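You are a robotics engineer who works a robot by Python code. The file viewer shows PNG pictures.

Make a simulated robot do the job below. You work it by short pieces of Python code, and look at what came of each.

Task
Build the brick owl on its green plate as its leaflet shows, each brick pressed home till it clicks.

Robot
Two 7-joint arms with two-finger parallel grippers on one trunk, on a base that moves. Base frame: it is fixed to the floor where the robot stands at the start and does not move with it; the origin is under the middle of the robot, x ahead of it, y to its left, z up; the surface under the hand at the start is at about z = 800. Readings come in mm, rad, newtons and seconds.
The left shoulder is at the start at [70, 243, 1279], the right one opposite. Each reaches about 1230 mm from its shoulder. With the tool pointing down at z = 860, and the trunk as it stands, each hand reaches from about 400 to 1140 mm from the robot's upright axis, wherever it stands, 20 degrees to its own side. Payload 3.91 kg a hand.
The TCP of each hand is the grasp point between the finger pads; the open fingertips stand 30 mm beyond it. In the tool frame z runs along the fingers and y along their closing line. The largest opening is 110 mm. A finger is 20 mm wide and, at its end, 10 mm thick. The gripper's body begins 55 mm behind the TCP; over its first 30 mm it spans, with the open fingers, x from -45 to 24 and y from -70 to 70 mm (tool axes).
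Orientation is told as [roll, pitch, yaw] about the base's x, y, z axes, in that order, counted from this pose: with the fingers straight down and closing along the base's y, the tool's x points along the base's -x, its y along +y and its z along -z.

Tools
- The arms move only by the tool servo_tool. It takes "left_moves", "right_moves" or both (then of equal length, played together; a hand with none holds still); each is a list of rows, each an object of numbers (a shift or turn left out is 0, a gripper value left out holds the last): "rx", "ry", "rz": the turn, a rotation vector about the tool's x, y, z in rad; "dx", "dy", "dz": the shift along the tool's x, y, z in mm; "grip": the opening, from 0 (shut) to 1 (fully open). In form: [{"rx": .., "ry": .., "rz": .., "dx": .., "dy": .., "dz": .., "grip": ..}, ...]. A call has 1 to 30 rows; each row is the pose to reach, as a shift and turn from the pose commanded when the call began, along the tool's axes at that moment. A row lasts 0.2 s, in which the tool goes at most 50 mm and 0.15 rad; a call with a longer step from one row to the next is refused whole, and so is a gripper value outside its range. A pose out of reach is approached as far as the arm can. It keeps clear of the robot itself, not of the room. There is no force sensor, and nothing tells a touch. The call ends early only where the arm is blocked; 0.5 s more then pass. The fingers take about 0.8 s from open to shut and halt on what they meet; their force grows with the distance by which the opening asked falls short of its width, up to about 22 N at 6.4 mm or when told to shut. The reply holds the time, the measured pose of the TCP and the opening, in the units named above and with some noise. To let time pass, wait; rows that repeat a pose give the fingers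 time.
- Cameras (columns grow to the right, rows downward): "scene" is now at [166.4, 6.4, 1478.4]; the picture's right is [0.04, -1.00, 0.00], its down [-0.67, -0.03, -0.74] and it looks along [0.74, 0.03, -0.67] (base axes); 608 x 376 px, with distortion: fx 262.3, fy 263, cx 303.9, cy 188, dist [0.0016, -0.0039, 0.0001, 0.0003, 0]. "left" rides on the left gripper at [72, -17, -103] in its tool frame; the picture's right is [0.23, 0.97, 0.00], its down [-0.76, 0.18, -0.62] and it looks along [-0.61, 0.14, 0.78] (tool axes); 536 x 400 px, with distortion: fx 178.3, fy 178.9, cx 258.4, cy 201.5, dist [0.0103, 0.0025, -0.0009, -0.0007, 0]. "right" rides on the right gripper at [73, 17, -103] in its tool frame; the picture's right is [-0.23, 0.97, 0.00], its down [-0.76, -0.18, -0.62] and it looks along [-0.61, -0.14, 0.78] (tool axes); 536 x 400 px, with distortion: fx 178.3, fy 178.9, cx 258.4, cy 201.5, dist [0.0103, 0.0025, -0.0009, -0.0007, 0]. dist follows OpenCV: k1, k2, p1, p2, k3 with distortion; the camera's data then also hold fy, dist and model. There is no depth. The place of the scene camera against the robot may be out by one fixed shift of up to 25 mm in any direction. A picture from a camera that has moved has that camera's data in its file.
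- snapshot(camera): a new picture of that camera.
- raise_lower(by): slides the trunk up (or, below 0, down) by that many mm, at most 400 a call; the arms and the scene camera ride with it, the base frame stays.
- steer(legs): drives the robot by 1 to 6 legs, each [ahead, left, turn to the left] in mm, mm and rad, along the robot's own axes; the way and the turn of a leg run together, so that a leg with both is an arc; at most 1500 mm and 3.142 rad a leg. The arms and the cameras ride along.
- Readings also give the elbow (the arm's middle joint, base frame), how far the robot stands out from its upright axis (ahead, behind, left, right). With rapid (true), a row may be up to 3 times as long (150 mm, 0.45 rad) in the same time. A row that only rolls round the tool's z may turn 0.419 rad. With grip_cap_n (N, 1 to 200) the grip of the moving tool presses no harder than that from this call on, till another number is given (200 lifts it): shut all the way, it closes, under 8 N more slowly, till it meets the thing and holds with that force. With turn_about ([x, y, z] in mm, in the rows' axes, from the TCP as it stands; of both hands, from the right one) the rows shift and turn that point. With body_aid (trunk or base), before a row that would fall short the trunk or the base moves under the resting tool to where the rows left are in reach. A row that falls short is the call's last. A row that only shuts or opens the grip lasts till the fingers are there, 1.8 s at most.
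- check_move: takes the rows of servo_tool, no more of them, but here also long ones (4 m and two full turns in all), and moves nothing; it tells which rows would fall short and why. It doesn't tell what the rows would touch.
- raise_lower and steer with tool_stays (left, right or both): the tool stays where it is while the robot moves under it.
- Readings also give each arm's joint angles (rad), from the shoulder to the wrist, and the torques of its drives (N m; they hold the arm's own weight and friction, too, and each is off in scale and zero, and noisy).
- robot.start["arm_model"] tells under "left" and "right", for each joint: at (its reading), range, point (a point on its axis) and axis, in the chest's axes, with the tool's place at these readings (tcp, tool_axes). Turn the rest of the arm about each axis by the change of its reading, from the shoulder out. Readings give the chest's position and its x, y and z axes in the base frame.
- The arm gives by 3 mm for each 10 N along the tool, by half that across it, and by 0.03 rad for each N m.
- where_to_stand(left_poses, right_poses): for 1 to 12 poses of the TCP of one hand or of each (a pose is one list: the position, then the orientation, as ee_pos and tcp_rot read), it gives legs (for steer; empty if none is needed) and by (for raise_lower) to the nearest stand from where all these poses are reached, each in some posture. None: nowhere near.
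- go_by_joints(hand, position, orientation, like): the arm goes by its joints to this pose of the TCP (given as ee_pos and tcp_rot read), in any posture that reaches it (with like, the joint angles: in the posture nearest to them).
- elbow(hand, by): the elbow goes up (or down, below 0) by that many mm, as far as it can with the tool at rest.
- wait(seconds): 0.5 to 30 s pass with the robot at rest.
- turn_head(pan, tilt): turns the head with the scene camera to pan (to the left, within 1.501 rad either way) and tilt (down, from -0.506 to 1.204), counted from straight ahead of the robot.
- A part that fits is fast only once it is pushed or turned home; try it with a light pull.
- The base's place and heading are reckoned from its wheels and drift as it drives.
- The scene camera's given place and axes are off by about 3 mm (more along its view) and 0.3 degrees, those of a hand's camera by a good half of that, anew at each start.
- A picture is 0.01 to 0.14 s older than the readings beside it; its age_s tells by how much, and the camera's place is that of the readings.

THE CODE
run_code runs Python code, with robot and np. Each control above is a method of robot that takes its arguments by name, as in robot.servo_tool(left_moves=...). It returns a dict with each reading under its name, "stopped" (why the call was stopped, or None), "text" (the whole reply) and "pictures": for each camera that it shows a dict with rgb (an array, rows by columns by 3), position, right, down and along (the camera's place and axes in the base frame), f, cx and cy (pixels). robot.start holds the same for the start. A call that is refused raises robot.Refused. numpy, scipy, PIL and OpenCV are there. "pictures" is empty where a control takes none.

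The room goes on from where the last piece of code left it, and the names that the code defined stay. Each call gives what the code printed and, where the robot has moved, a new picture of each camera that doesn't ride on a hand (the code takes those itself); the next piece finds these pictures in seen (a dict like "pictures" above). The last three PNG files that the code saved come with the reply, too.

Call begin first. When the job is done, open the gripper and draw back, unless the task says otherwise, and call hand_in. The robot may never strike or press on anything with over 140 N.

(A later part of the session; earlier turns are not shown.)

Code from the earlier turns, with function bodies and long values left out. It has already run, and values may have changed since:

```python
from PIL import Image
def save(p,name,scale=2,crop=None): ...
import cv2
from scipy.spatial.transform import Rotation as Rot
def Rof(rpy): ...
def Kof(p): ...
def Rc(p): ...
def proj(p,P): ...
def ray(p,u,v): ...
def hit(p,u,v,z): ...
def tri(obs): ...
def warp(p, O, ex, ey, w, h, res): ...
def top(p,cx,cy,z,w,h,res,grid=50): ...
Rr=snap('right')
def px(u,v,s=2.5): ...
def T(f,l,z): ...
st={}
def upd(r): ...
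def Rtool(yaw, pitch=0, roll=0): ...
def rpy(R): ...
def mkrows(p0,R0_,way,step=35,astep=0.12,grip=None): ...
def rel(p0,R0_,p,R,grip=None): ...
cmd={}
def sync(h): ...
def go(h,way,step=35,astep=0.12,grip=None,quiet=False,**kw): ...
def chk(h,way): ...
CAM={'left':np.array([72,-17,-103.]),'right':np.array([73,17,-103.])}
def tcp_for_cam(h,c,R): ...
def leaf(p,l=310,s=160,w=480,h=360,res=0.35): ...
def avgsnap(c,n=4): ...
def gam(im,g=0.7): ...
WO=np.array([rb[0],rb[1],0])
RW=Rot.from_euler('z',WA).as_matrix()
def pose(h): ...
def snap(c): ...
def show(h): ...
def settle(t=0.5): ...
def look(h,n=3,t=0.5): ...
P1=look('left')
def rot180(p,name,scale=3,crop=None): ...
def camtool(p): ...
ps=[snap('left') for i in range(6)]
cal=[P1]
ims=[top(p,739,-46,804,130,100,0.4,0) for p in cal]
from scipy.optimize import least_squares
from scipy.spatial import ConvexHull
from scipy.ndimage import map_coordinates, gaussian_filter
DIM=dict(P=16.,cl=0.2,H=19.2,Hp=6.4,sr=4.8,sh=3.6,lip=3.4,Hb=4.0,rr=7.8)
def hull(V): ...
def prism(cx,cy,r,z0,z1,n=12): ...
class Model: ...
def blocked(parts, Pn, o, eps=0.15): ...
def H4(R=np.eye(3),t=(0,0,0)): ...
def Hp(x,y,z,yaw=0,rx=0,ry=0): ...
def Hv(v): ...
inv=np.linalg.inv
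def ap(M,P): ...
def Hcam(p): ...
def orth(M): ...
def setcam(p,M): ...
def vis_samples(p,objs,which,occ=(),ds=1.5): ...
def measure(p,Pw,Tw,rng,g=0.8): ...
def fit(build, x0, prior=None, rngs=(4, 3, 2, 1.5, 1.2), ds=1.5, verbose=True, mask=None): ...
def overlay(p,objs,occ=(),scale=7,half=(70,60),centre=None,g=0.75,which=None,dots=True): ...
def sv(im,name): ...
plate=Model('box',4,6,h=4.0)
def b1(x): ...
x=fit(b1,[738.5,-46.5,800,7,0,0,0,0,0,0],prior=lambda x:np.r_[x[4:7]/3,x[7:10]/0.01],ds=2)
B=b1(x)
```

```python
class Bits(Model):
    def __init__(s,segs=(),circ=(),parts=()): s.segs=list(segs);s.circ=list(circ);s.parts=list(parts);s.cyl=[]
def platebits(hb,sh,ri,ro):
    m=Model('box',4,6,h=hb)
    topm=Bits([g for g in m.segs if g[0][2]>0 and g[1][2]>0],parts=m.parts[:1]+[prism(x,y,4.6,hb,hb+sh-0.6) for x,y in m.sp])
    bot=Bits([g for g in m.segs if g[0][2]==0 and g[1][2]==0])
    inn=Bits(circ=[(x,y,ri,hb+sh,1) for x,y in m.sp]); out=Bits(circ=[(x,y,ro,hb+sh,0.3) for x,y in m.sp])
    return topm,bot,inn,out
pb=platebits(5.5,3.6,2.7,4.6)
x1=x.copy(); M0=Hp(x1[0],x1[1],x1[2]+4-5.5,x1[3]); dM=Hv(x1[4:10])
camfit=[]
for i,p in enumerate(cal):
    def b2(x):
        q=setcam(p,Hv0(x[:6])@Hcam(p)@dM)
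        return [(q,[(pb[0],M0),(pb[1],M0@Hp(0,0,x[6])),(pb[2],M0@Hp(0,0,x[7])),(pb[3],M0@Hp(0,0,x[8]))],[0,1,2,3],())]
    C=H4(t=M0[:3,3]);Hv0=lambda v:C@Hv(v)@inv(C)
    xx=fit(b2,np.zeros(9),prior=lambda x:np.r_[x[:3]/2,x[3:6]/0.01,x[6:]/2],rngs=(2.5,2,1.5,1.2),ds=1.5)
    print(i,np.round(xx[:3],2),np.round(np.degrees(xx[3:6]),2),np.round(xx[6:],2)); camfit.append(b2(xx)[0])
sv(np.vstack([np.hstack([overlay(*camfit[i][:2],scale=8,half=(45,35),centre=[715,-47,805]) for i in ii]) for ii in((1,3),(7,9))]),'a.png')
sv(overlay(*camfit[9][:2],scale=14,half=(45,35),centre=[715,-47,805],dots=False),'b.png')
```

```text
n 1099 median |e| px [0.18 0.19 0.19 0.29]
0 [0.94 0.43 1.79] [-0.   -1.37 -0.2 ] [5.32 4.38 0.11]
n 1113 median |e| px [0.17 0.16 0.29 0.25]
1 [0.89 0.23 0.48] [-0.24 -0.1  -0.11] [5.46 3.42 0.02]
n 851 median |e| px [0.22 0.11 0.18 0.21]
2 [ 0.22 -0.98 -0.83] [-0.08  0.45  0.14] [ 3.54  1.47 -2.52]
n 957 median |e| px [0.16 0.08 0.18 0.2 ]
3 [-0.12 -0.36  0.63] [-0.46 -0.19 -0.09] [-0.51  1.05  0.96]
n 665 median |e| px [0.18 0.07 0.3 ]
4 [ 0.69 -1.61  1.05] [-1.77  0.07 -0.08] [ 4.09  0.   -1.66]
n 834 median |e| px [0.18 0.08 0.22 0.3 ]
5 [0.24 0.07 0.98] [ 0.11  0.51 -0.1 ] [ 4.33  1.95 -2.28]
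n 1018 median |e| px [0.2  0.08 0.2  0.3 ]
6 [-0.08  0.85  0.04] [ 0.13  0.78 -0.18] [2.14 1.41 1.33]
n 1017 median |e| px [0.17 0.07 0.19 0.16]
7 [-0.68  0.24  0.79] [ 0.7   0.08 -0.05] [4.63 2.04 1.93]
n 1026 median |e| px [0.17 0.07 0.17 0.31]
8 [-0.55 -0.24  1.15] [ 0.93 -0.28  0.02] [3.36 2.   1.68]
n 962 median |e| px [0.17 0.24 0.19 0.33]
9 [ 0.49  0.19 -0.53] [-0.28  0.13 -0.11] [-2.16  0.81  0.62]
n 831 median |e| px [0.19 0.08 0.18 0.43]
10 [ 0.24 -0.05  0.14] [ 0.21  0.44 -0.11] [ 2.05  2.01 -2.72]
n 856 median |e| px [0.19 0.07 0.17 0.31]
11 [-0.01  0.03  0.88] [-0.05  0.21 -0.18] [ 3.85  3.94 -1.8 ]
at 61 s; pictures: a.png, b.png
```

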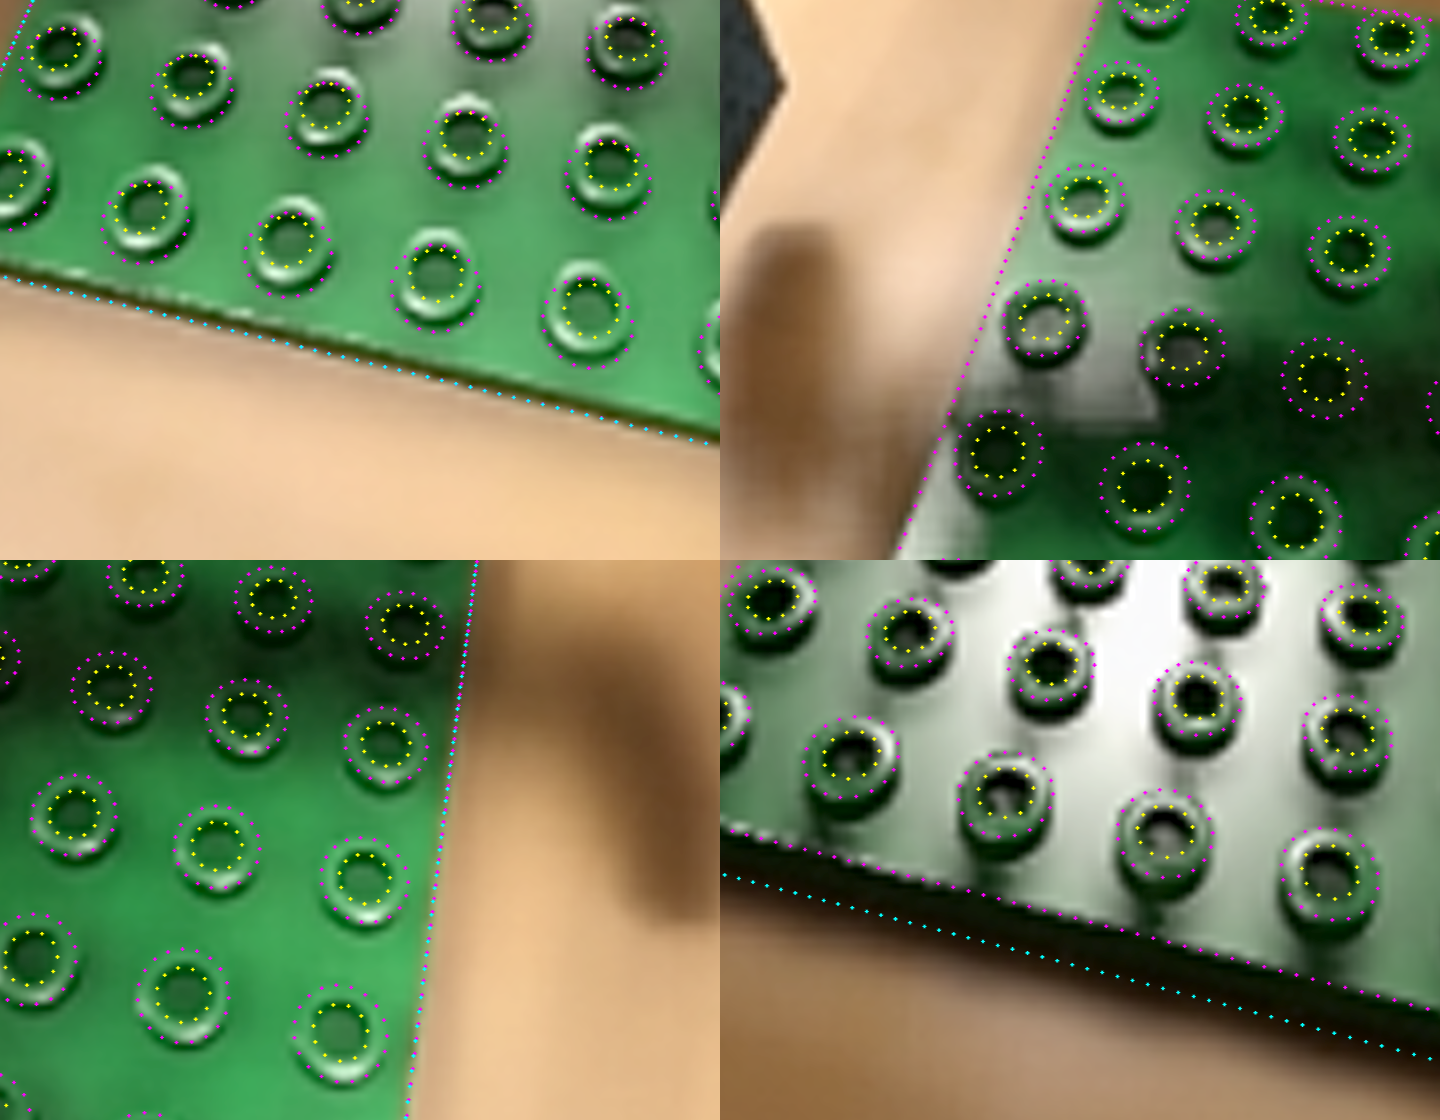

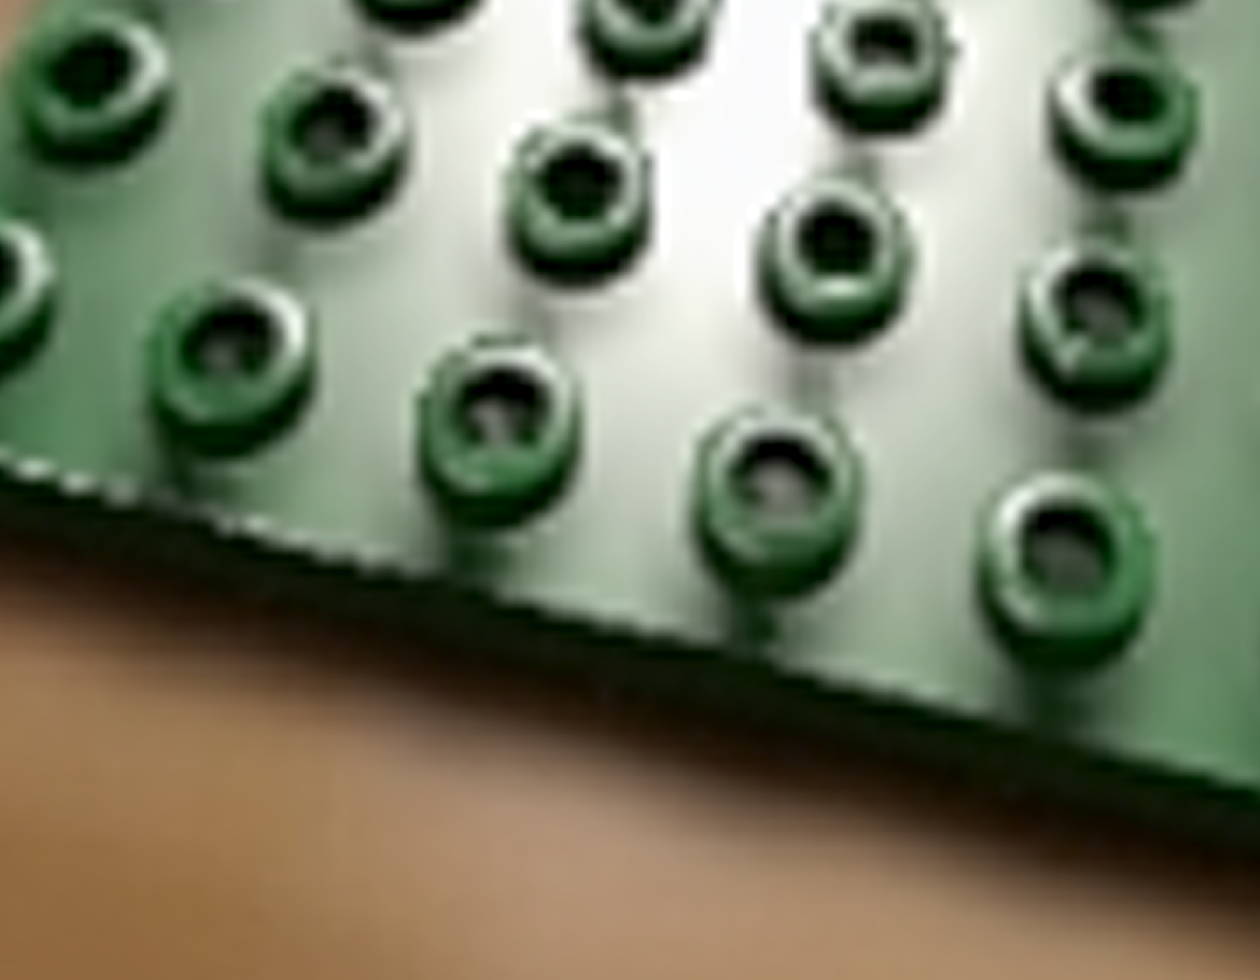

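```python
def around(v,c): 
    C=H4(t=c);return C@Hv(v)@inv(C)
def fitview(p,Mcam,objs,which,c,sig=(2,0.01),rngs=(2.5,1.8,1.2),verbose=False):
    def b(x): return [(setcam(p,around(x,c)@Mcam),objs,which,())]
    xx=fit(b,np.zeros(6),prior=lambda x:np.r_[x[:3]/sig[0],x[3:6]/sig[1]],rngs=rngs,verbose=verbose)
    return b(xx)[0][0],xx
def score(p,objs,which,rng=1.2):
    out=[]
    for k,(Pn,Tn,W) in zip(which,vis_samples(p,objs,which)):
        if len(Pn)==0: out.append(None);continue
        M=objs[k][1];q,n,w=measure(p,ap(M,Pn),Tn@M[:3,:3].T,rng);e=np.sum((q-proj(p,ap(M,Pn)))*n,1)
        out.append((Pn,e,w,n))
    return out
# top face at z=0 ; scan stud height
Mtop=Hp(x1[0],x1[1],x1[2]+4,x1[3])
for sh in (3.6,4.2,4.8,5.4):
    pb=platebits(4.0,sh,2.7,4.6); objs=[(b_,Mtop@Hp(0,0,-4)) for b_ in pb]
    tot=[]
    for i in (1,2,3,6,7,9,10):
        q,xx=fitview(cal[i],Hcam(cal[i])@dM,objs,[0,2],Mtop[:3,3])
        s_=score(q,objs,[0,2]); tot.append([np.sum(w*np.minimum(np.abs(e),0.6))/w.sum() for _,e,w,_ in s_]+[np.median(s_[1][1])])
    print(sh,np.round(np.mean(tot,0),3), np.round(np.array(tot)[:,:2].sum(1),2))
```

```text
3.6 [0.26  0.307 0.139] [0.45 0.6  0.5  0.61 0.69 0.57 0.56]
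4.2 [0.234 0.245 0.121] [0.37 0.51 0.42 0.55 0.58 0.42 0.5 ]
4.8 [0.22  0.236 0.121] [0.38 0.47 0.4  0.54 0.48 0.46 0.46]
5.4 [0.268 0.242 0.121] [0.59 0.48 0.45 0.53 0.44 0.63 0.45]
at 61 s; pictures: none, as the robot has not moved
```

```python
DIM['sh']=4.5;DIM['sr']=4.7
pb=platebits(4.0,4.5,2.8,4.6); objs=[(b_,Mtop@Hp(0,0,-4)) for b_ in pb]
Q=[]
for i,p in enumerate(cal):
    q,xx=fitview(p,Hcam(p)@dM,objs,[0,2],Mtop[:3,3],sig=(3,0.01)); Q.append(inv(Mtop)@orth(Hcam(q))); print(i,np.round(xx[:3],2),np.round(np.degrees(xx[3:]),2))
def logM(M): return np.r_[M[:3,3],Rot.from_matrix(M[:3,:3]).as_rotvec()]
NOM={}
for h,sg in(('left',1),('right',-1)):
    Rn=np.array([[0.23*sg,0.97,0],[-0.76,0.18*sg,-0.62],[-0.61,0.14*sg,0.78]]).T
    NOM[h]=orth(H4(Rn,CAM[h]))
def he(src):
    def res(x,raw=False):
        M=Hp(*x[:4],x[10],x[11]);X=Hv(x[4:10]);r=[]
        for p,q in zip(cal,Q):
            e=logM(inv(M)@src(p)@X@inv(q)); r.append(e if raw else np.r_[e[:3]/0.5,e[3:]/0.005])
        if raw: return np.array(r)
        return np.r_[np.concatenate(r),x[4:7]/3,x[7:10]/0.01,x[10:12]/0.2]
    s=least_squares(res,np.r_[738,-45,805,6,np.zeros(8)]); r=res(s.x,True)
    print(np.round(s.x[:7],2),np.round(np.degrees(s.x[7:10]),2),s.x[10:].round(2)); print(np.round(r[:,:3],2).T); print(np.round(np.degrees(r[:,3:]),2).T); return s.x
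xa=he(lambda p:orth(Hcam(p)))
xb=he(lambda p:H4(p['tR'],p['tp'])@NOM['left'])
cm=[([735,-47,900],Rtool(0)),([735,-47,850],Rtool(7)),([735,-47,850],Rtool(50)),([735,-47,850],Rtool(97)),([735,-47,900],Rtool(97)),([760,-47,870],Rtool(7,0)),([735,-47,850],Rtool(-40)),([735,-47,850],Rtool(-83)),([735,-47,900],Rtool(-83)),([735,-47,860],Rtool(7,20)),([735,-47,860],Rtool(7,-15)),([735,-47,950],Rtool(7))]
for p,c in zip(cal,cm): p['cmd']=H4(c[1],c[0])
xc=he(lambda p:p['cmd']@NOM['left'])
```

```text
0 [-0.35  0.19  0.77] [0.25 0.2  0.  ]
1 [-0.52  0.02 -0.01] [ 0.07  0.53 -0.07]
2 [ 0.27 -1.02 -1.27] [0.33 0.16 0.24]
3 [-0.12 -0.35  0.61] [-0.54 -0.17 -0.08]
4 [ 0.64 -1.38  2.29] [-0.37  0.06 -0.06]
5 [ 0.18 -0.06  0.5 ] [0.59 0.51 0.12]
6 [-0.23  0.89 -0.03] [ 0.22  0.38 -0.12]
7 [-0.68  0.26  0.06] [ 0.65 -0.29 -0.01]
8 [-0.57 -0.24  0.54] [ 0.64 -0.61  0.04]
9 [ 0.4   0.2  -0.38] [-0.3   0.22 -0.09]
10 [ 0.14 -0.18 -0.3 ] [0.63 0.14 0.06]
11 [-0.48  0.03  0.12] [ 0.02  0.07 -0.05]
[ 7.3775e+02 -4.5060e+01  8.0588e+02  6.9200e+00  8.3000e-01  4.2000e-01
 -1.3000e+00] [-0.02  0.07  0.21] [-0.09  0.13]
[[-0.09  0.41 -0.09  0.43 -0.31 -0.49 -0.02  0.64  0.73 -0.42 -0.46 -0.32]
 [-0.2  -0.22  0.71  0.02  0.79 -0.45 -0.86 -0.13  0.71 -0.62  0.24  0.01]
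 [-0.56  0.21  1.48 -0.4  -2.06 -0.11  0.27  0.2  -0.29  0.63  0.54  0.09]]
[[ 0.01  0.11 -0.42  0.26  0.07 -0.4   0.22 -0.14 -0.1   0.19 -0.18  0.21]
 [ 0.06 -0.27  0.13  0.13 -0.08 -0.19 -0.34  0.07  0.39 -0.    0.18  0.19]
 [ 0.    0.07 -0.23  0.09  0.07 -0.12  0.13  0.01 -0.04  0.09 -0.12  0.05]]
[ 7.3843e+02 -4.4390e+01  8.0639e+02  7.4100e+00  1.1000e-01  1.1500e+00
 -2.7600e+00] [ 0.08  0.4  -0.03] [-0.13  0.18]
[[-0.53  0.24 -0.27 -0.39 -0.12 -0.35 -0.28  0.4   0.16  0.31  0.34  0.51]
 [-0.06 -0.08 -0.15  0.28  0.24  0.87 -1.38  0.85  0.12 -0.59  0.45 -0.54]
 [ 0.39  0.62  0.64 -0.3  -2.77 -0.69 -0.42  0.33  0.75 -0.15  1.82 -0.22]]
[[ 0.04  0.02 -0.44  0.24 -0.1  -0.39  0.18 -0.01  0.14  0.04 -0.13  0.14]
 [ 0.04 -0.25  0.28  0.25 -0.05 -0.13 -0.5  -0.09  0.39  0.09  0.16  0.17]
 [-0.05  0.08 -0.21  0.15  0.17 -0.09  0.12  0.   -0.12  0.11 -0.14 -0.01]]
[ 7.3814e+02 -4.5040e+01  8.0467e+02  7.5200e+00  1.3000e-01  1.2300e+00
 -2.5100e+00] [ 0.17  0.47 -0.12] [-0.3   0.11]
[[ 0.56  2.83 -0.94 -0.36 -0.88 -0.41 -0.59 -0.26 -0.15 -0.28 -0.68  1.18]
 [-1.52 -0.99 -0.45  0.67 -0.91  0.66  0.3   1.18  0.2  -0.22  0.95  0.11]
 [ 0.04 -0.11  1.01 -0.13 -1.01  0.38  0.05  0.08 -0.6  -0.26  0.28  0.27]]
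[[ 0.05 -0.11 -0.37  0.11 -0.23 -0.35  0.15 -0.15 -0.06  0.16 -0.16  0.35]
 [ 0.33 -0.22  0.35  0.06 -0.23 -0.27 -0.6  -0.    0.37  0.05  0.35  0.03]
 [-0.21  0.1  -0.28  0.15  0.17 -0.08  0.   -0.03 -0.04  0.28 -0.06  0.  ]]
at 61 s; pictures: none, as the robot has not moved
```

```python
def meanH(Ms):
    return H4(Rot.from_matrix([M[:3,:3] for M in Ms]).mean().as_matrix(),np.mean([M[:3,3] for M in Ms],0))
GIV={'left':meanH([inv(H4(p['tR'],p['tp']))@orth(Hcam(p)) for p in cal])}
DM={'left':Hv(xa[4:10]),'right':np.eye(4)}
X={'left':GIV['left']@DM['left'],'right':NOM['right']}
print(np.round(X['left'],3)); print(np.round(NOM['left']@Hv(xb[4:10]),3))
Mplate_top=Hp(738,-45,805.8,7.0)
Rr_=Rtool(40,50); camR=np.array([690,-245,895.]); tR=tcp_for_cam('right',camR,Rr_); print(tR, 'tip',tR+Rr_[:,2]*30,'wrist',tR-Rr_[:,2]*190)
q=setcam(Rr,H4(Rr_,tR)@NOM['right'])
print(proj(q,ap(Mplate_top,[[32,48,0],[-32,48,0],[32,-48,0],[-32,-48,0],[0,0,50],[0,0,110],[0,0,140]])).round())
chk('right',[(tR+[0,-30,120],Rr_),(tR,Rr_)])
```

```text
[[ 2.2600e-01 -7.6200e-01 -6.0700e-01  7.3697e+01]
 [ 9.7400e-01  1.7500e-01  1.4300e-01 -1.6844e+01]
 [-3.0000e-03 -6.2400e-01  7.8200e-01 -1.0528e+02]
 [ 0.0000e+00  0.0000e+00  0.0000e+00  1.0000e+00]]
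[[ 2.34000e-01 -7.61000e-01 -6.05000e-01  7.28250e+01]
 [ 9.72000e-01  1.81000e-01  1.48000e-01 -1.70750e+01]
 [-3.00000e-03 -6.23000e-01  7.83000e-01 -1.05875e+02]
 [ 0.00000e+00  0.00000e+00  0.00000e+00  1.00000e+00]]
[ 797.3157535  -177.14331474  884.71412055] tip [ 814.92047616 -162.37119844  865.43049226] wrist [ 685.81917662 -270.70005127 1006.84376639]
[[401. 100.]
 [500.  45.]
 [339.  90.]
 [437.   9.]
 [425. 129.]
 [441. 202.]
 [449. 239.]]
every row is in reach
at 61 s; pictures: scene
```

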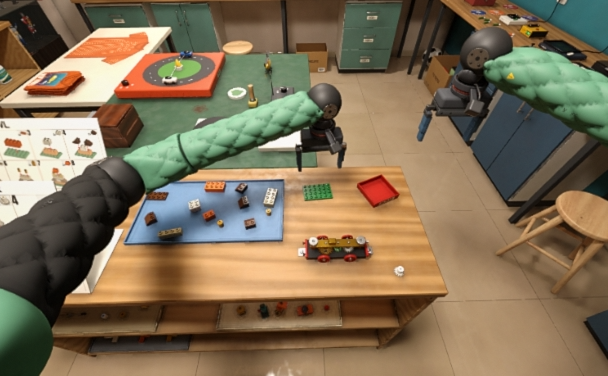

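```python
go('left',[([735,-47,980],Rtool(7)),([740,200,960],Rtool(0))])
Rr_=Rtool(47,50); camR=np.array([690,-262,900.]); tR=tcp_for_cam('right',camR,Rr_)
go('right',[(tR+[0,-30,130],Rr_),(tR+[0,0,30],Rr_)],grip=0.0)
PR=look('right'); PL=look('left')
rot180(PR,'a.png',2.5); rot180(PL,'b.png',2.5)
```

```text
left pos [740.2 199.8 963.2] rot [-0.17  0.    0.06] grip 110.2 elb [ 430.  600. 1113.] q [ 1.06  0.78 -1.18  1.87  1.23 -1.68  1.  ] | cmd-meas [-0.2  0.2 -3.2] [ 0.17  0.   -0.06]
right pos [ 788.  -184.4  923.1] rot [  0.4  -50.13  46.41] grip 0.0 elb [ 355. -666. 1118.] q [ 0.98  0.97 -1.31  1.92 -2.13  0.59 -2.93] | cmd-meas [ 0.3  2.9 -3.4] [-0.27 -0.1   0.28]
at 68 s; pictures: scene, a.png, b.png
```

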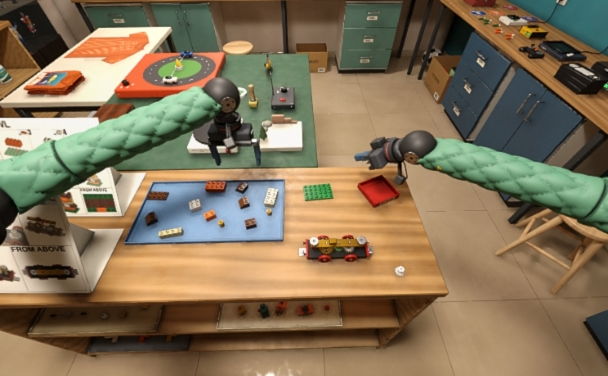

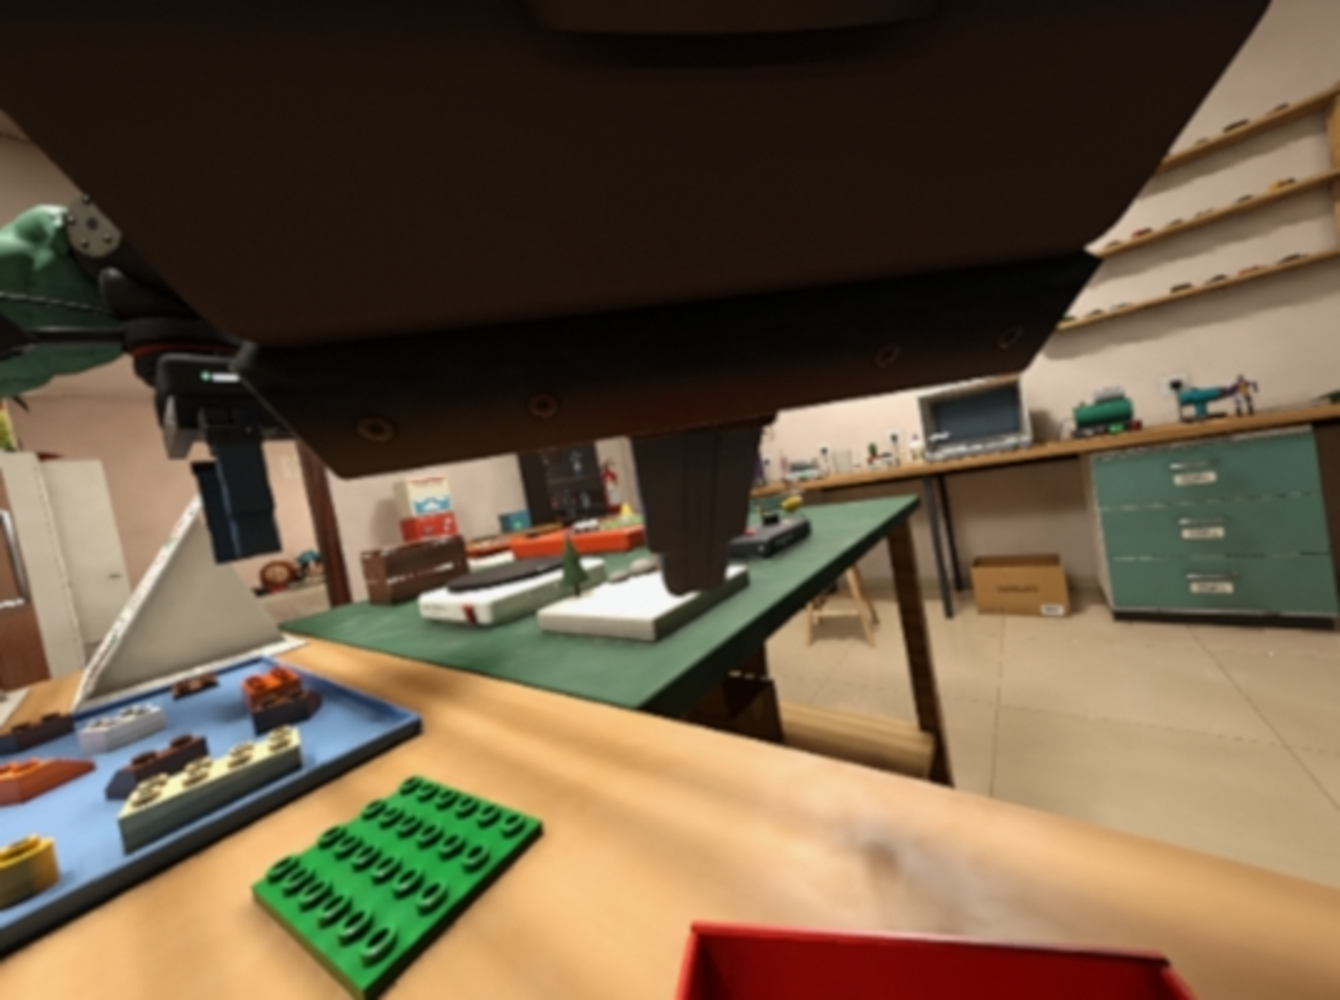

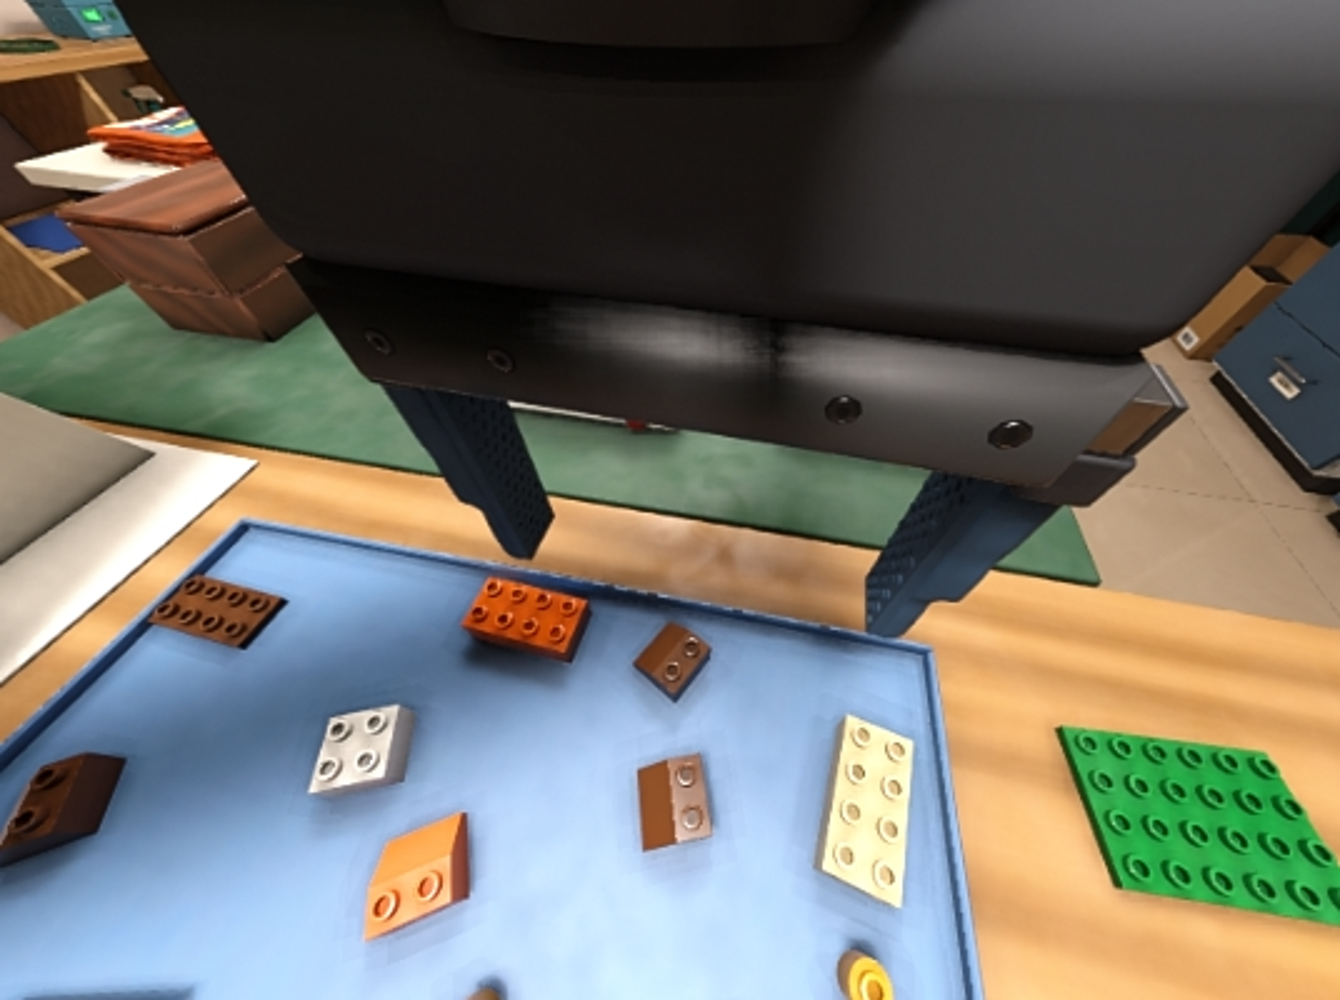

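```python
def toW(P): return RW.T@(np.array(P,float)-WO)
S=snap('scene')
print('front BR',toW([363,266,800]),'TR',toW([509,338,1050]),'owl BR',toW([570,393,800]),'TR',toW(T(845,92,1072)))
LEAF=[]
for BR,TR in ((toW([363,266,800]),toW([509,338,1055])),(toW([570,393,800]),toW(T(845,92,1075)))):
    LEAF+=[BR+(TR-BR)*a+np.array([-0.02,1,0])*b for a in np.linspace(0,1,16) for b in np.linspace(0,420,22)]
LEAF=np.array(LEAF)
def segd(A,B,P):
    t=np.clip((P-A)@(B-A)/np.sum((B-A)**2),0,1);return np.min(np.linalg.norm(A+t[:,None]*(B-A)-P,axis=1))
def clear(h='left'):
    p,R=pose(h);w=p-R[:,2]*190;e=toW(st[h+'_elbow'])
    return dict(fore=round(segd(e,w,LEAF)-60),hand=round(segd(w,p-R[:,2]*55,LEAF)-85),cam=round(np.min(np.linalg.norm(p+R@CAM[h]-LEAF,axis=1))-40))
print(clear())
r=upd(robot.raise_lower(by=140)); settle(); sync('left');sync('right'); show('left');show('right')
Rr_=Rtool(47,46); camR=np.array([690,-262,897.]); tR=tcp_for_cam('right',camR,Rr_)
go('right',[(tR+[0,0,30],Rr_),(tR,Rr_)],step=25)
go('left',[([740,200,960],Rtool(0))]); print(clear())
PR=look('right'); rot180(PR,'a.png',2)
```

```text
front BR [387.31813277 550.9506911  800.        ] TR [ 549.98787068  557.16006866 1050.        ] owl BR [628.11312096 582.50657274 800.        ] TR [ 787.50476875  585.3814389  1072.        ]
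{'fore': 35, 'hand': 300, 'cam': 352}
left pos [ 741.8  199.9 1104.3] rot [-0.17  0.    0.06] grip 110.2 elb [ 434.  602. 1252.] q [ 1.06  0.78 -1.18  1.88  1.23 -1.68  1.  ] | cmd-meas [0. 0. 0.] [0. 0. 0.]
right pos [ 787.7 -185.4 1061.8] rot [  0.34 -50.19  46.47] grip 0.0 elb [ 356. -667. 1263.] q [ 0.99  0.97 -1.32  1.92 -2.13  0.58 -2.92] | cmd-meas [0. 0. 0.] [0. 0. 0.]
right pos [ 786.9 -182.4  878.8] rot [ -0.06 -46.07  47.27] grip 0.0 elb [ 412. -625. 1256.] q [ 1.1   0.85 -1.75  1.69 -2.35  0.32 -2.69] | cmd-meas [ 0.6  0.1 -0.8] [-0.02  0.07 -0.23]
left pos [739.3 201.  957.4] rot [0.34 0.29 0.  ] grip 110.2 elb [ 409.  582. 1196.] q [ 0.93  0.75 -1.25  1.76  1.09 -1.52  0.95] | cmd-meas [ 0.7 -1.   2.6] [-0.34 -0.29  0.  ]
{'fore': 98, 'hand': 299, 'cam': 352}
at 75 s; pictures: scene, a.png
```

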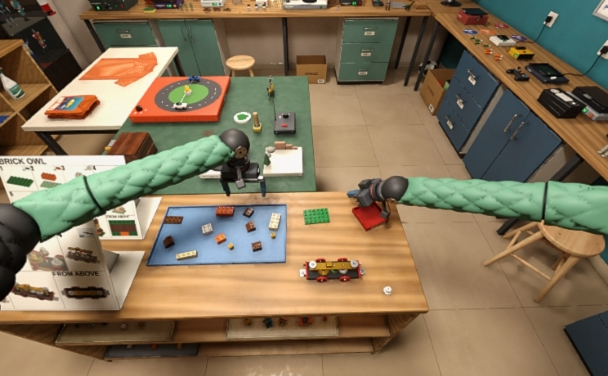

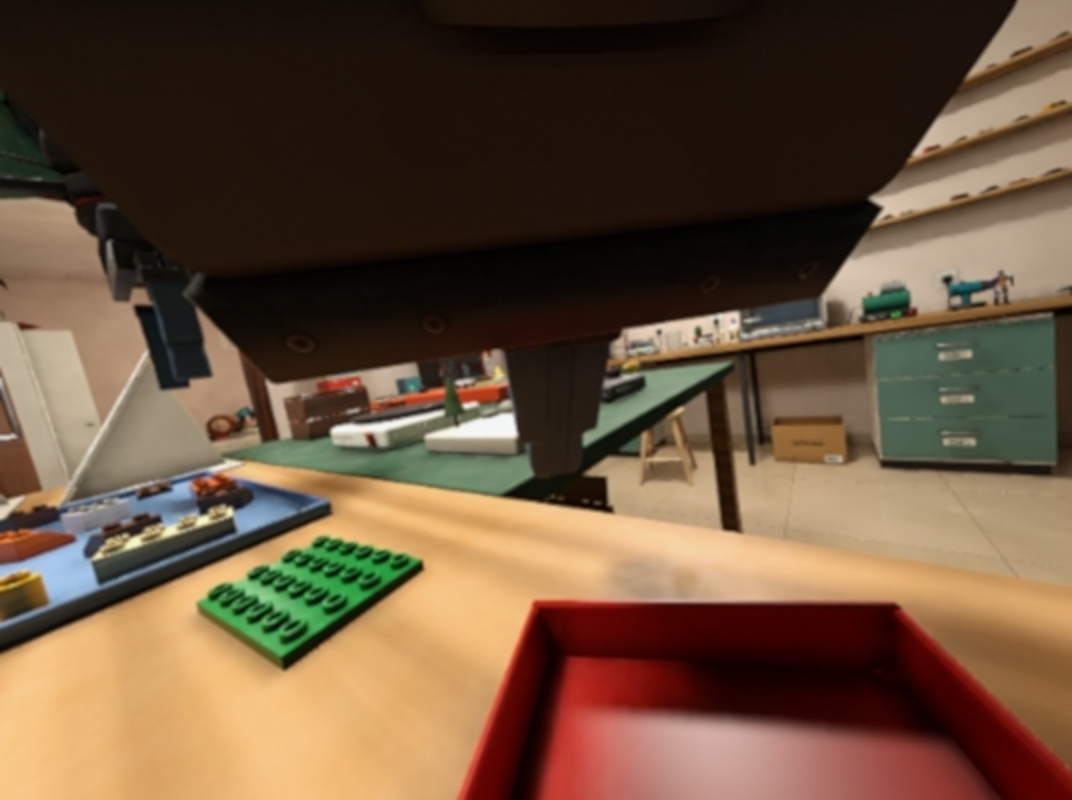

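```python
def look(h,n=2,t=0.5):
    settle(t)
    p=avgsnap(h,n); p['tp'],p['tR']=pose(h); p['grip']=st[h+'_grip_width']; p['cmd']=H4(cmd[h][1],cmd[h][0])
    a=orth(Hcam(p))@DM[h]; b=H4(p['tR'],p['tp'])@X[h]
    p=setcam(p,meanH([a,b]) if h=='left' else a); p['tool']=Hcam(p)@inv(X[h])
    return p
V=[]
for pos,yaw in [([700,170,930],0),([690,200,900],-90),([700,300,900],-90),([720,330,930],0)]:
    go('left',[(pos,Rtool(yaw))]); print(clear()); V.append(look('left'))
sv(np.vstack([top(V[0],680,300,822,500,260,0.4,20),top(V[3],680,300,822,500,260,0.4,20)]),'a.png')
sv(np.vstack([top(V[1],680,300,822,500,260,0.4,20),top(V[2],680,300,822,500,260,0.4,20)]),'b.png')
```

```text
left pos [700.7 171.1 929. ] rot [0.34 0.17 0.  ] grip 110.2 elb [ 406.  578. 1179.] q [ 0.89  0.73 -1.29  1.82  1.04 -1.5   1.03] | cmd-meas [-0.7 -1.1  1. ] [-0.34 -0.17  0.  ]
{'fore': 92, 'hand': 330, 'cam': 372}
left pos [689.5 202.3 897.3] rot [ -0.17   0.46 -89.84] grip 110.2 elb [ 414.  601. 1226.] q [ 1.01  0.79 -1.51  1.81  1.1  -1.34 -0.51] | cmd-meas [ 0.5 -2.3  2.7] [-0.46 -0.17 -0.16]
{'fore': 99, 'hand': 298, 'cam': 274}
left pos [698.1 300.1 896.7] rot [ -0.11   0.46 -89.61] grip 110.2 elb [ 373.  653. 1251.] q [ 1.01  0.92 -1.5   1.78  1.14 -1.28 -0.66] | cmd-meas [ 1.9 -0.1  3.3] [-0.46 -0.12 -0.39]
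{'fore': 80, 'hand': 200, 'cam': 180}
left pos [720.2 330.7 928.7] rot [-0.11  0.11 -0.29] grip 110.2 elb [ 352.  661. 1240.] q [ 0.92  0.94 -1.31  1.76  1.15 -1.37  0.81] | cmd-meas [-0.2 -0.7  1.3] [ 0.11 -0.11  0.29]
{'fore': 79, 'hand': 169, 'cam': 223}
at 86 s; pictures: scene, a.png, b.png
```

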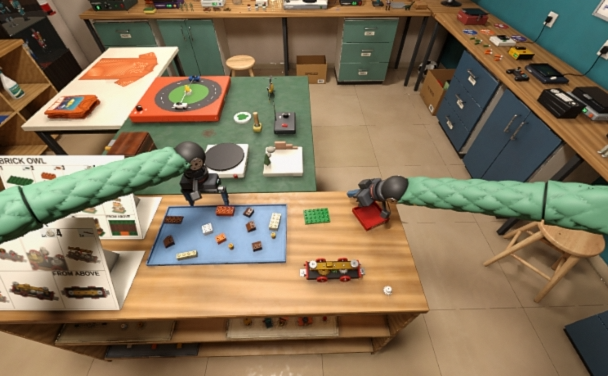

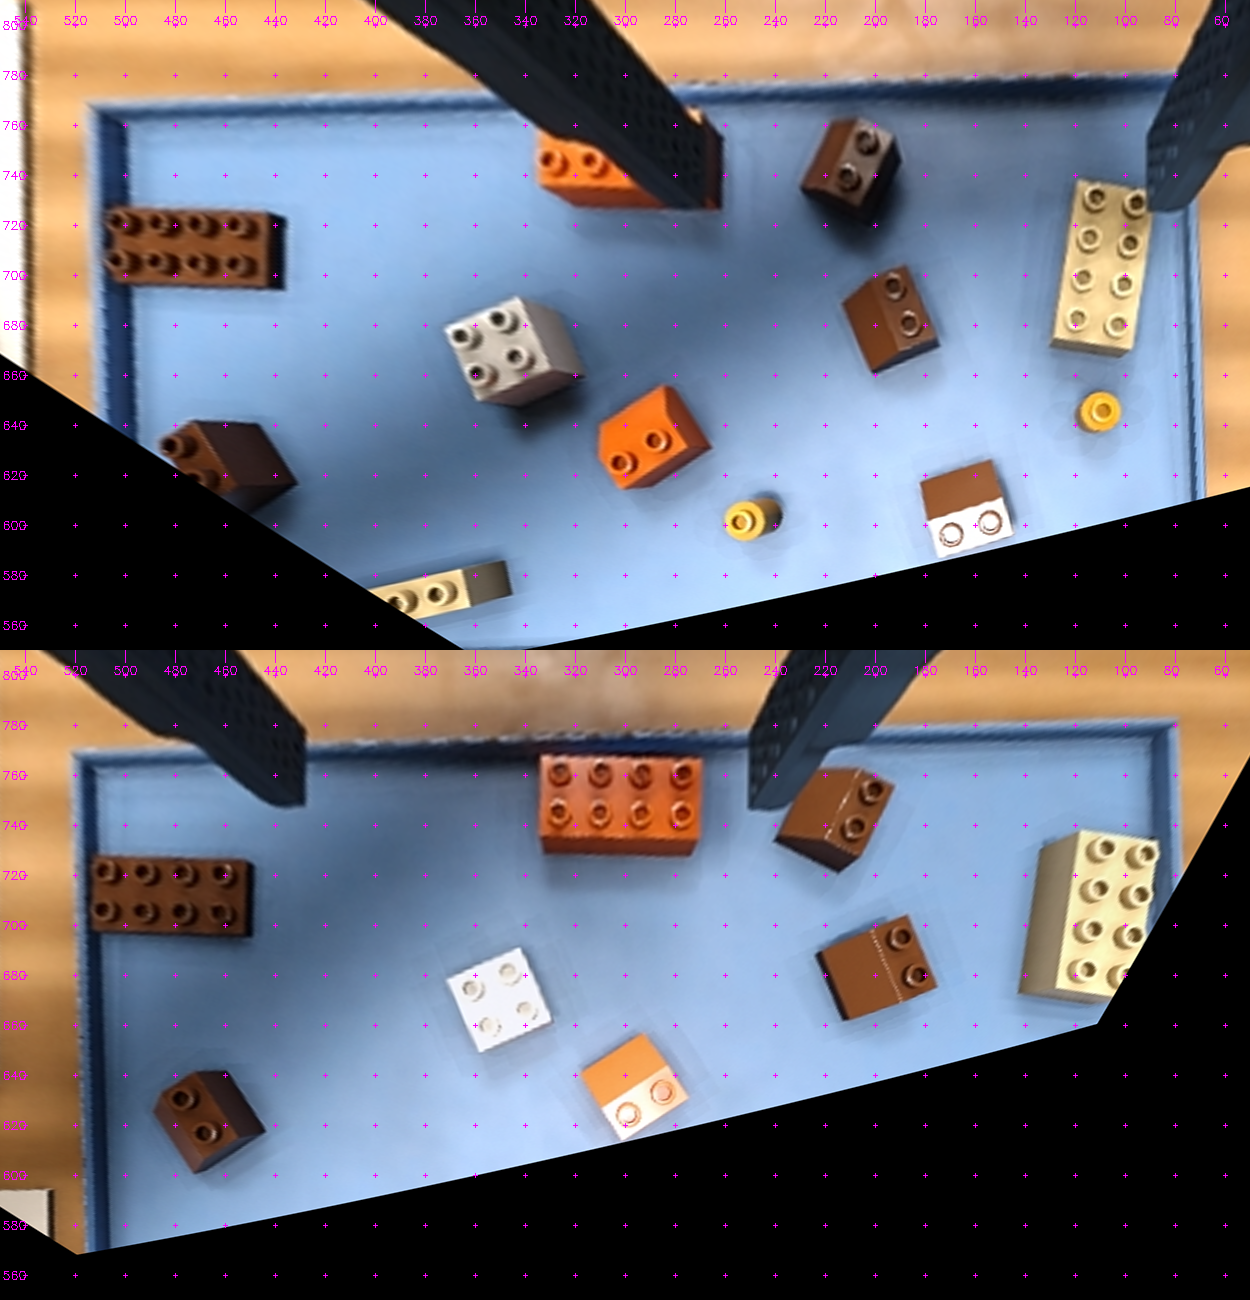

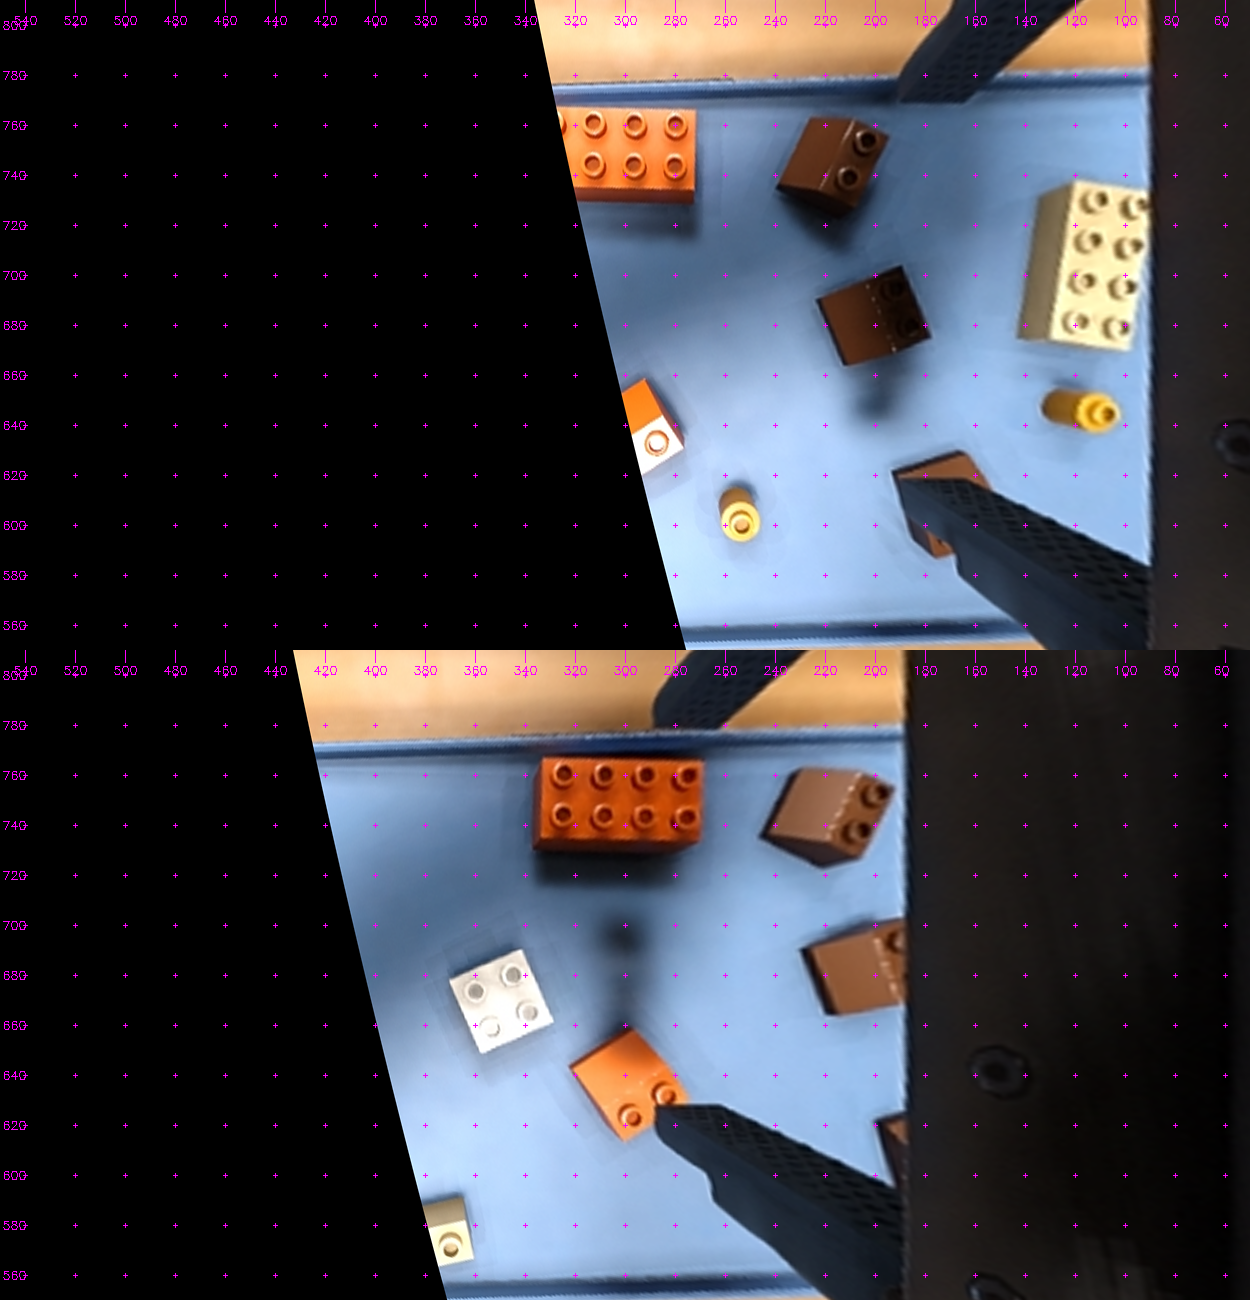

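```python
def boxE(x0,x1,y0,y1,z0,z1): return np.array([[1,0,0,-x1],[-1,0,0,x0],[0,1,0,-y1],[0,-1,0,y0],[0,0,1,-z1],[0,0,-1,z0]],float)
def gripper(g,m=1.2):
    parts=[boxE(-46,26,-72,72,-95,-53)]
    for s_ in(1,-1):
        a,b=sorted([s_*(g/2-m),s_*(g/2+10+m)]);parts.append(boxE(-10-m,10+m,a,b,0,30+m))
        a,b=sorted([s_*(g/2-m),s_*(g/2+17+m)]);parts.append(boxE(-11-m,11+m,a,b,-55,12))
    return Bits(parts=parts)
def mk(kind,nx=2,ny=2,h=None):
    m=Model(kind,nx,ny,h,studs=False)
    m.parts=m.parts[:1]+[prism(x,y,4.7,m.h,m.h+4.3) for x,y in m.sp]
    m.circ+=[(x,y,2.8,m.h+4.5,0.5) for x,y in m.sp]
    return m
def selfocc(p): return [(gripper(p['grip']),p['tool'])]
BR={'orange':(mk('box',2,4),[751.5,302,0]),'white':(mk('box',2,2),[670,350,24]),'sA':(mk('slope'),[749.6,213.6,-117]),'sB':(mk('slope'),[684.5,196.5,-68]),'sC':(mk('slope'),[606,164.4,-162]),'sD':(mk('slope'),[628.3,463.8,123]),'beak':(mk('slope'),[636,297,-150]),'tan':(mk('box',2,4),[704,109,82]),'e1':(mk('round'),[646,111,0]),'e2':(mk('round'),[601,253,0]),'brown':(mk('box',2,4,9.6),[713,484,-1])}
POS={}
def locate(name,views,x0=None,z0=803.,zs=3,rngs=(4,3,2,1.5,1.2)):
    m=BR[name][0]; x0=x0 if x0 is not None else BR[name][1]
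    def b(x): return [(p,[(m,Hp(*x))],[0],selfocc(p)) for p in views]
    x=fit(b,[x0[0],x0[1],z0,x0[2]],prior=lambda x:np.r_[(x[2]-z0)/zs,(x[3]-x0[2])/(10 if m.kind!='round' else 0.01)],rngs=rngs,verbose=False)
    POS[name]=x; print(name,np.round(x,1)); return x
ims=[]
for n in BR:
    x=locate(n,V)
    d=[np.linalg.norm(p['position']-x[:3]) if 10<proj(p,x[:3])[0,1]<190 else 1e4 for p in V];p=V[int(np.argmin(d))]
    ims.append(overlay(p,[(BR[n][0],Hp(*x))],selfocc(p),scale=4,half=(42,42)))
ims.append(ims[0]*0)
sv(np.vstack([np.hstack(ims[i:i+4]) for i in (0,4,8)]),'a.png')
```

```text
orange [750.4 302.  804.2  -1.3]
white [670.1 349.9 804.4  23.7]
sA [ 748.2  213.9  803.8 -116.8]
sB [683.8 196.5 803.5 -67.3]
sC [ 606.5  164.6  800.6 -162.9]
sD [628.6 463.2 803.2 123.1]
beak [ 635.9  296.6  804.  -147.2]
tan [704.  108.3 803.9  81.3]
e1 [645.6 109.6 801.4   0. ]
e2 [601.4 253.5 800.8  -0. ]
brown [717.4 490.9 795.7  -1.6]
at 86 s; pictures: a.png
```

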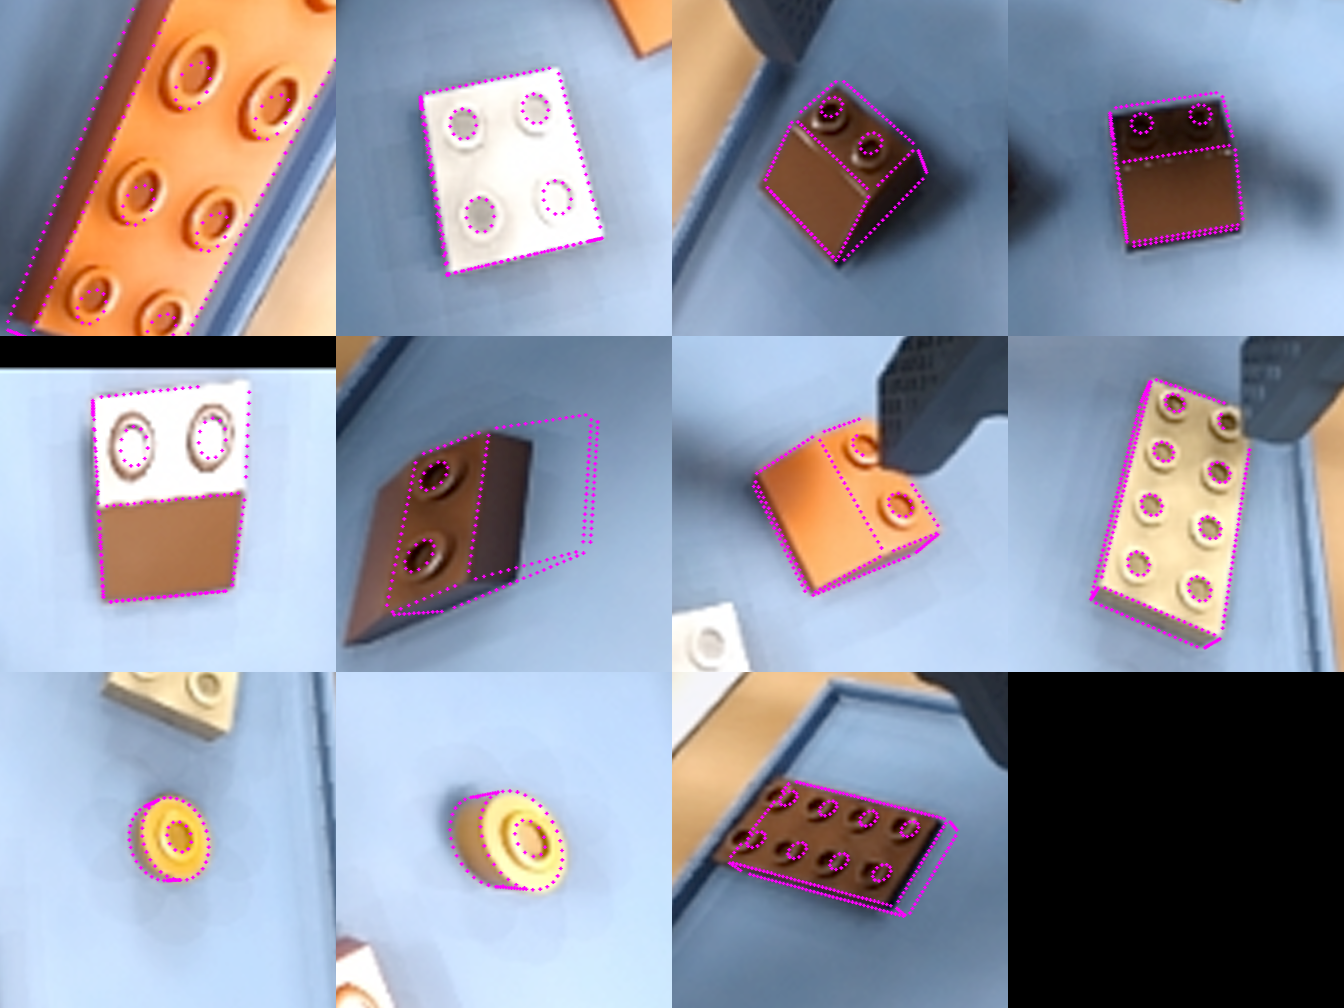

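```python
BR['sD']=(BR['sD'][0],[619.9,476.6,-57]); BR['brown']=(mk('box',2,4,6.4),[717,493,-1.5])
for n in POS:
    if n not in('sD','brown'): BR[n]=(BR[n][0],[POS[n][0],POS[n][1],POS[n][3]])
locate('sD',V);locate('brown',V)
def grip(h,w,n=1,**kw):
    r=upd(robot.servo_tool(**{h+'_moves':[dict(grip=float(w/110))]*n},**kw)); return r
def tool_err(p): # commanded minus seen
    return p['cmd'][:3,3]-p['tool'][:3,3], np.degrees(Rot.from_matrix(p['cmd'][:3,:3]@p['tool'][:3,:3].T).as_rotvec())
x=POS['orange']
go('left',[([x[0],x[1],900],Rtool(x[3])),([x[0],x[1],866],Rtool(x[3]))],grip=84/110); print(clear())
p=look('left'); x=locate('orange',[p],z0=803.5,zs=1); print(tool_err(p))
sv(overlay(p,[(BR['orange'][0],Hp(*x))],selfocc(p),scale=7,half=(90,65)),'a.png')
```

```text
sD [619.9 476.5 803.6 -57.4]
brown [716.  491.9 803.8  -1.6]
left pos [749.8 304.3 864.8] rot [ 0.11  0.11 -1.6 ] grip 83.7 elb [ 376.  619. 1201.] q [ 0.89  0.83 -1.33  1.62  1.1  -1.32  0.76] | cmd-meas [ 0.5 -2.3  1.2] [-0.12 -0.11  0.27]
{'fore': 51, 'hand': 196, 'cam': 258}
orange [751.  302.  804.5  -1.4]
(array([ 0.34976432, -1.55390671,  0.98392305]), array([-0.12711521,  0.07826902,  0.23154878]))
at 88 s; pictures: scene, a.png
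```

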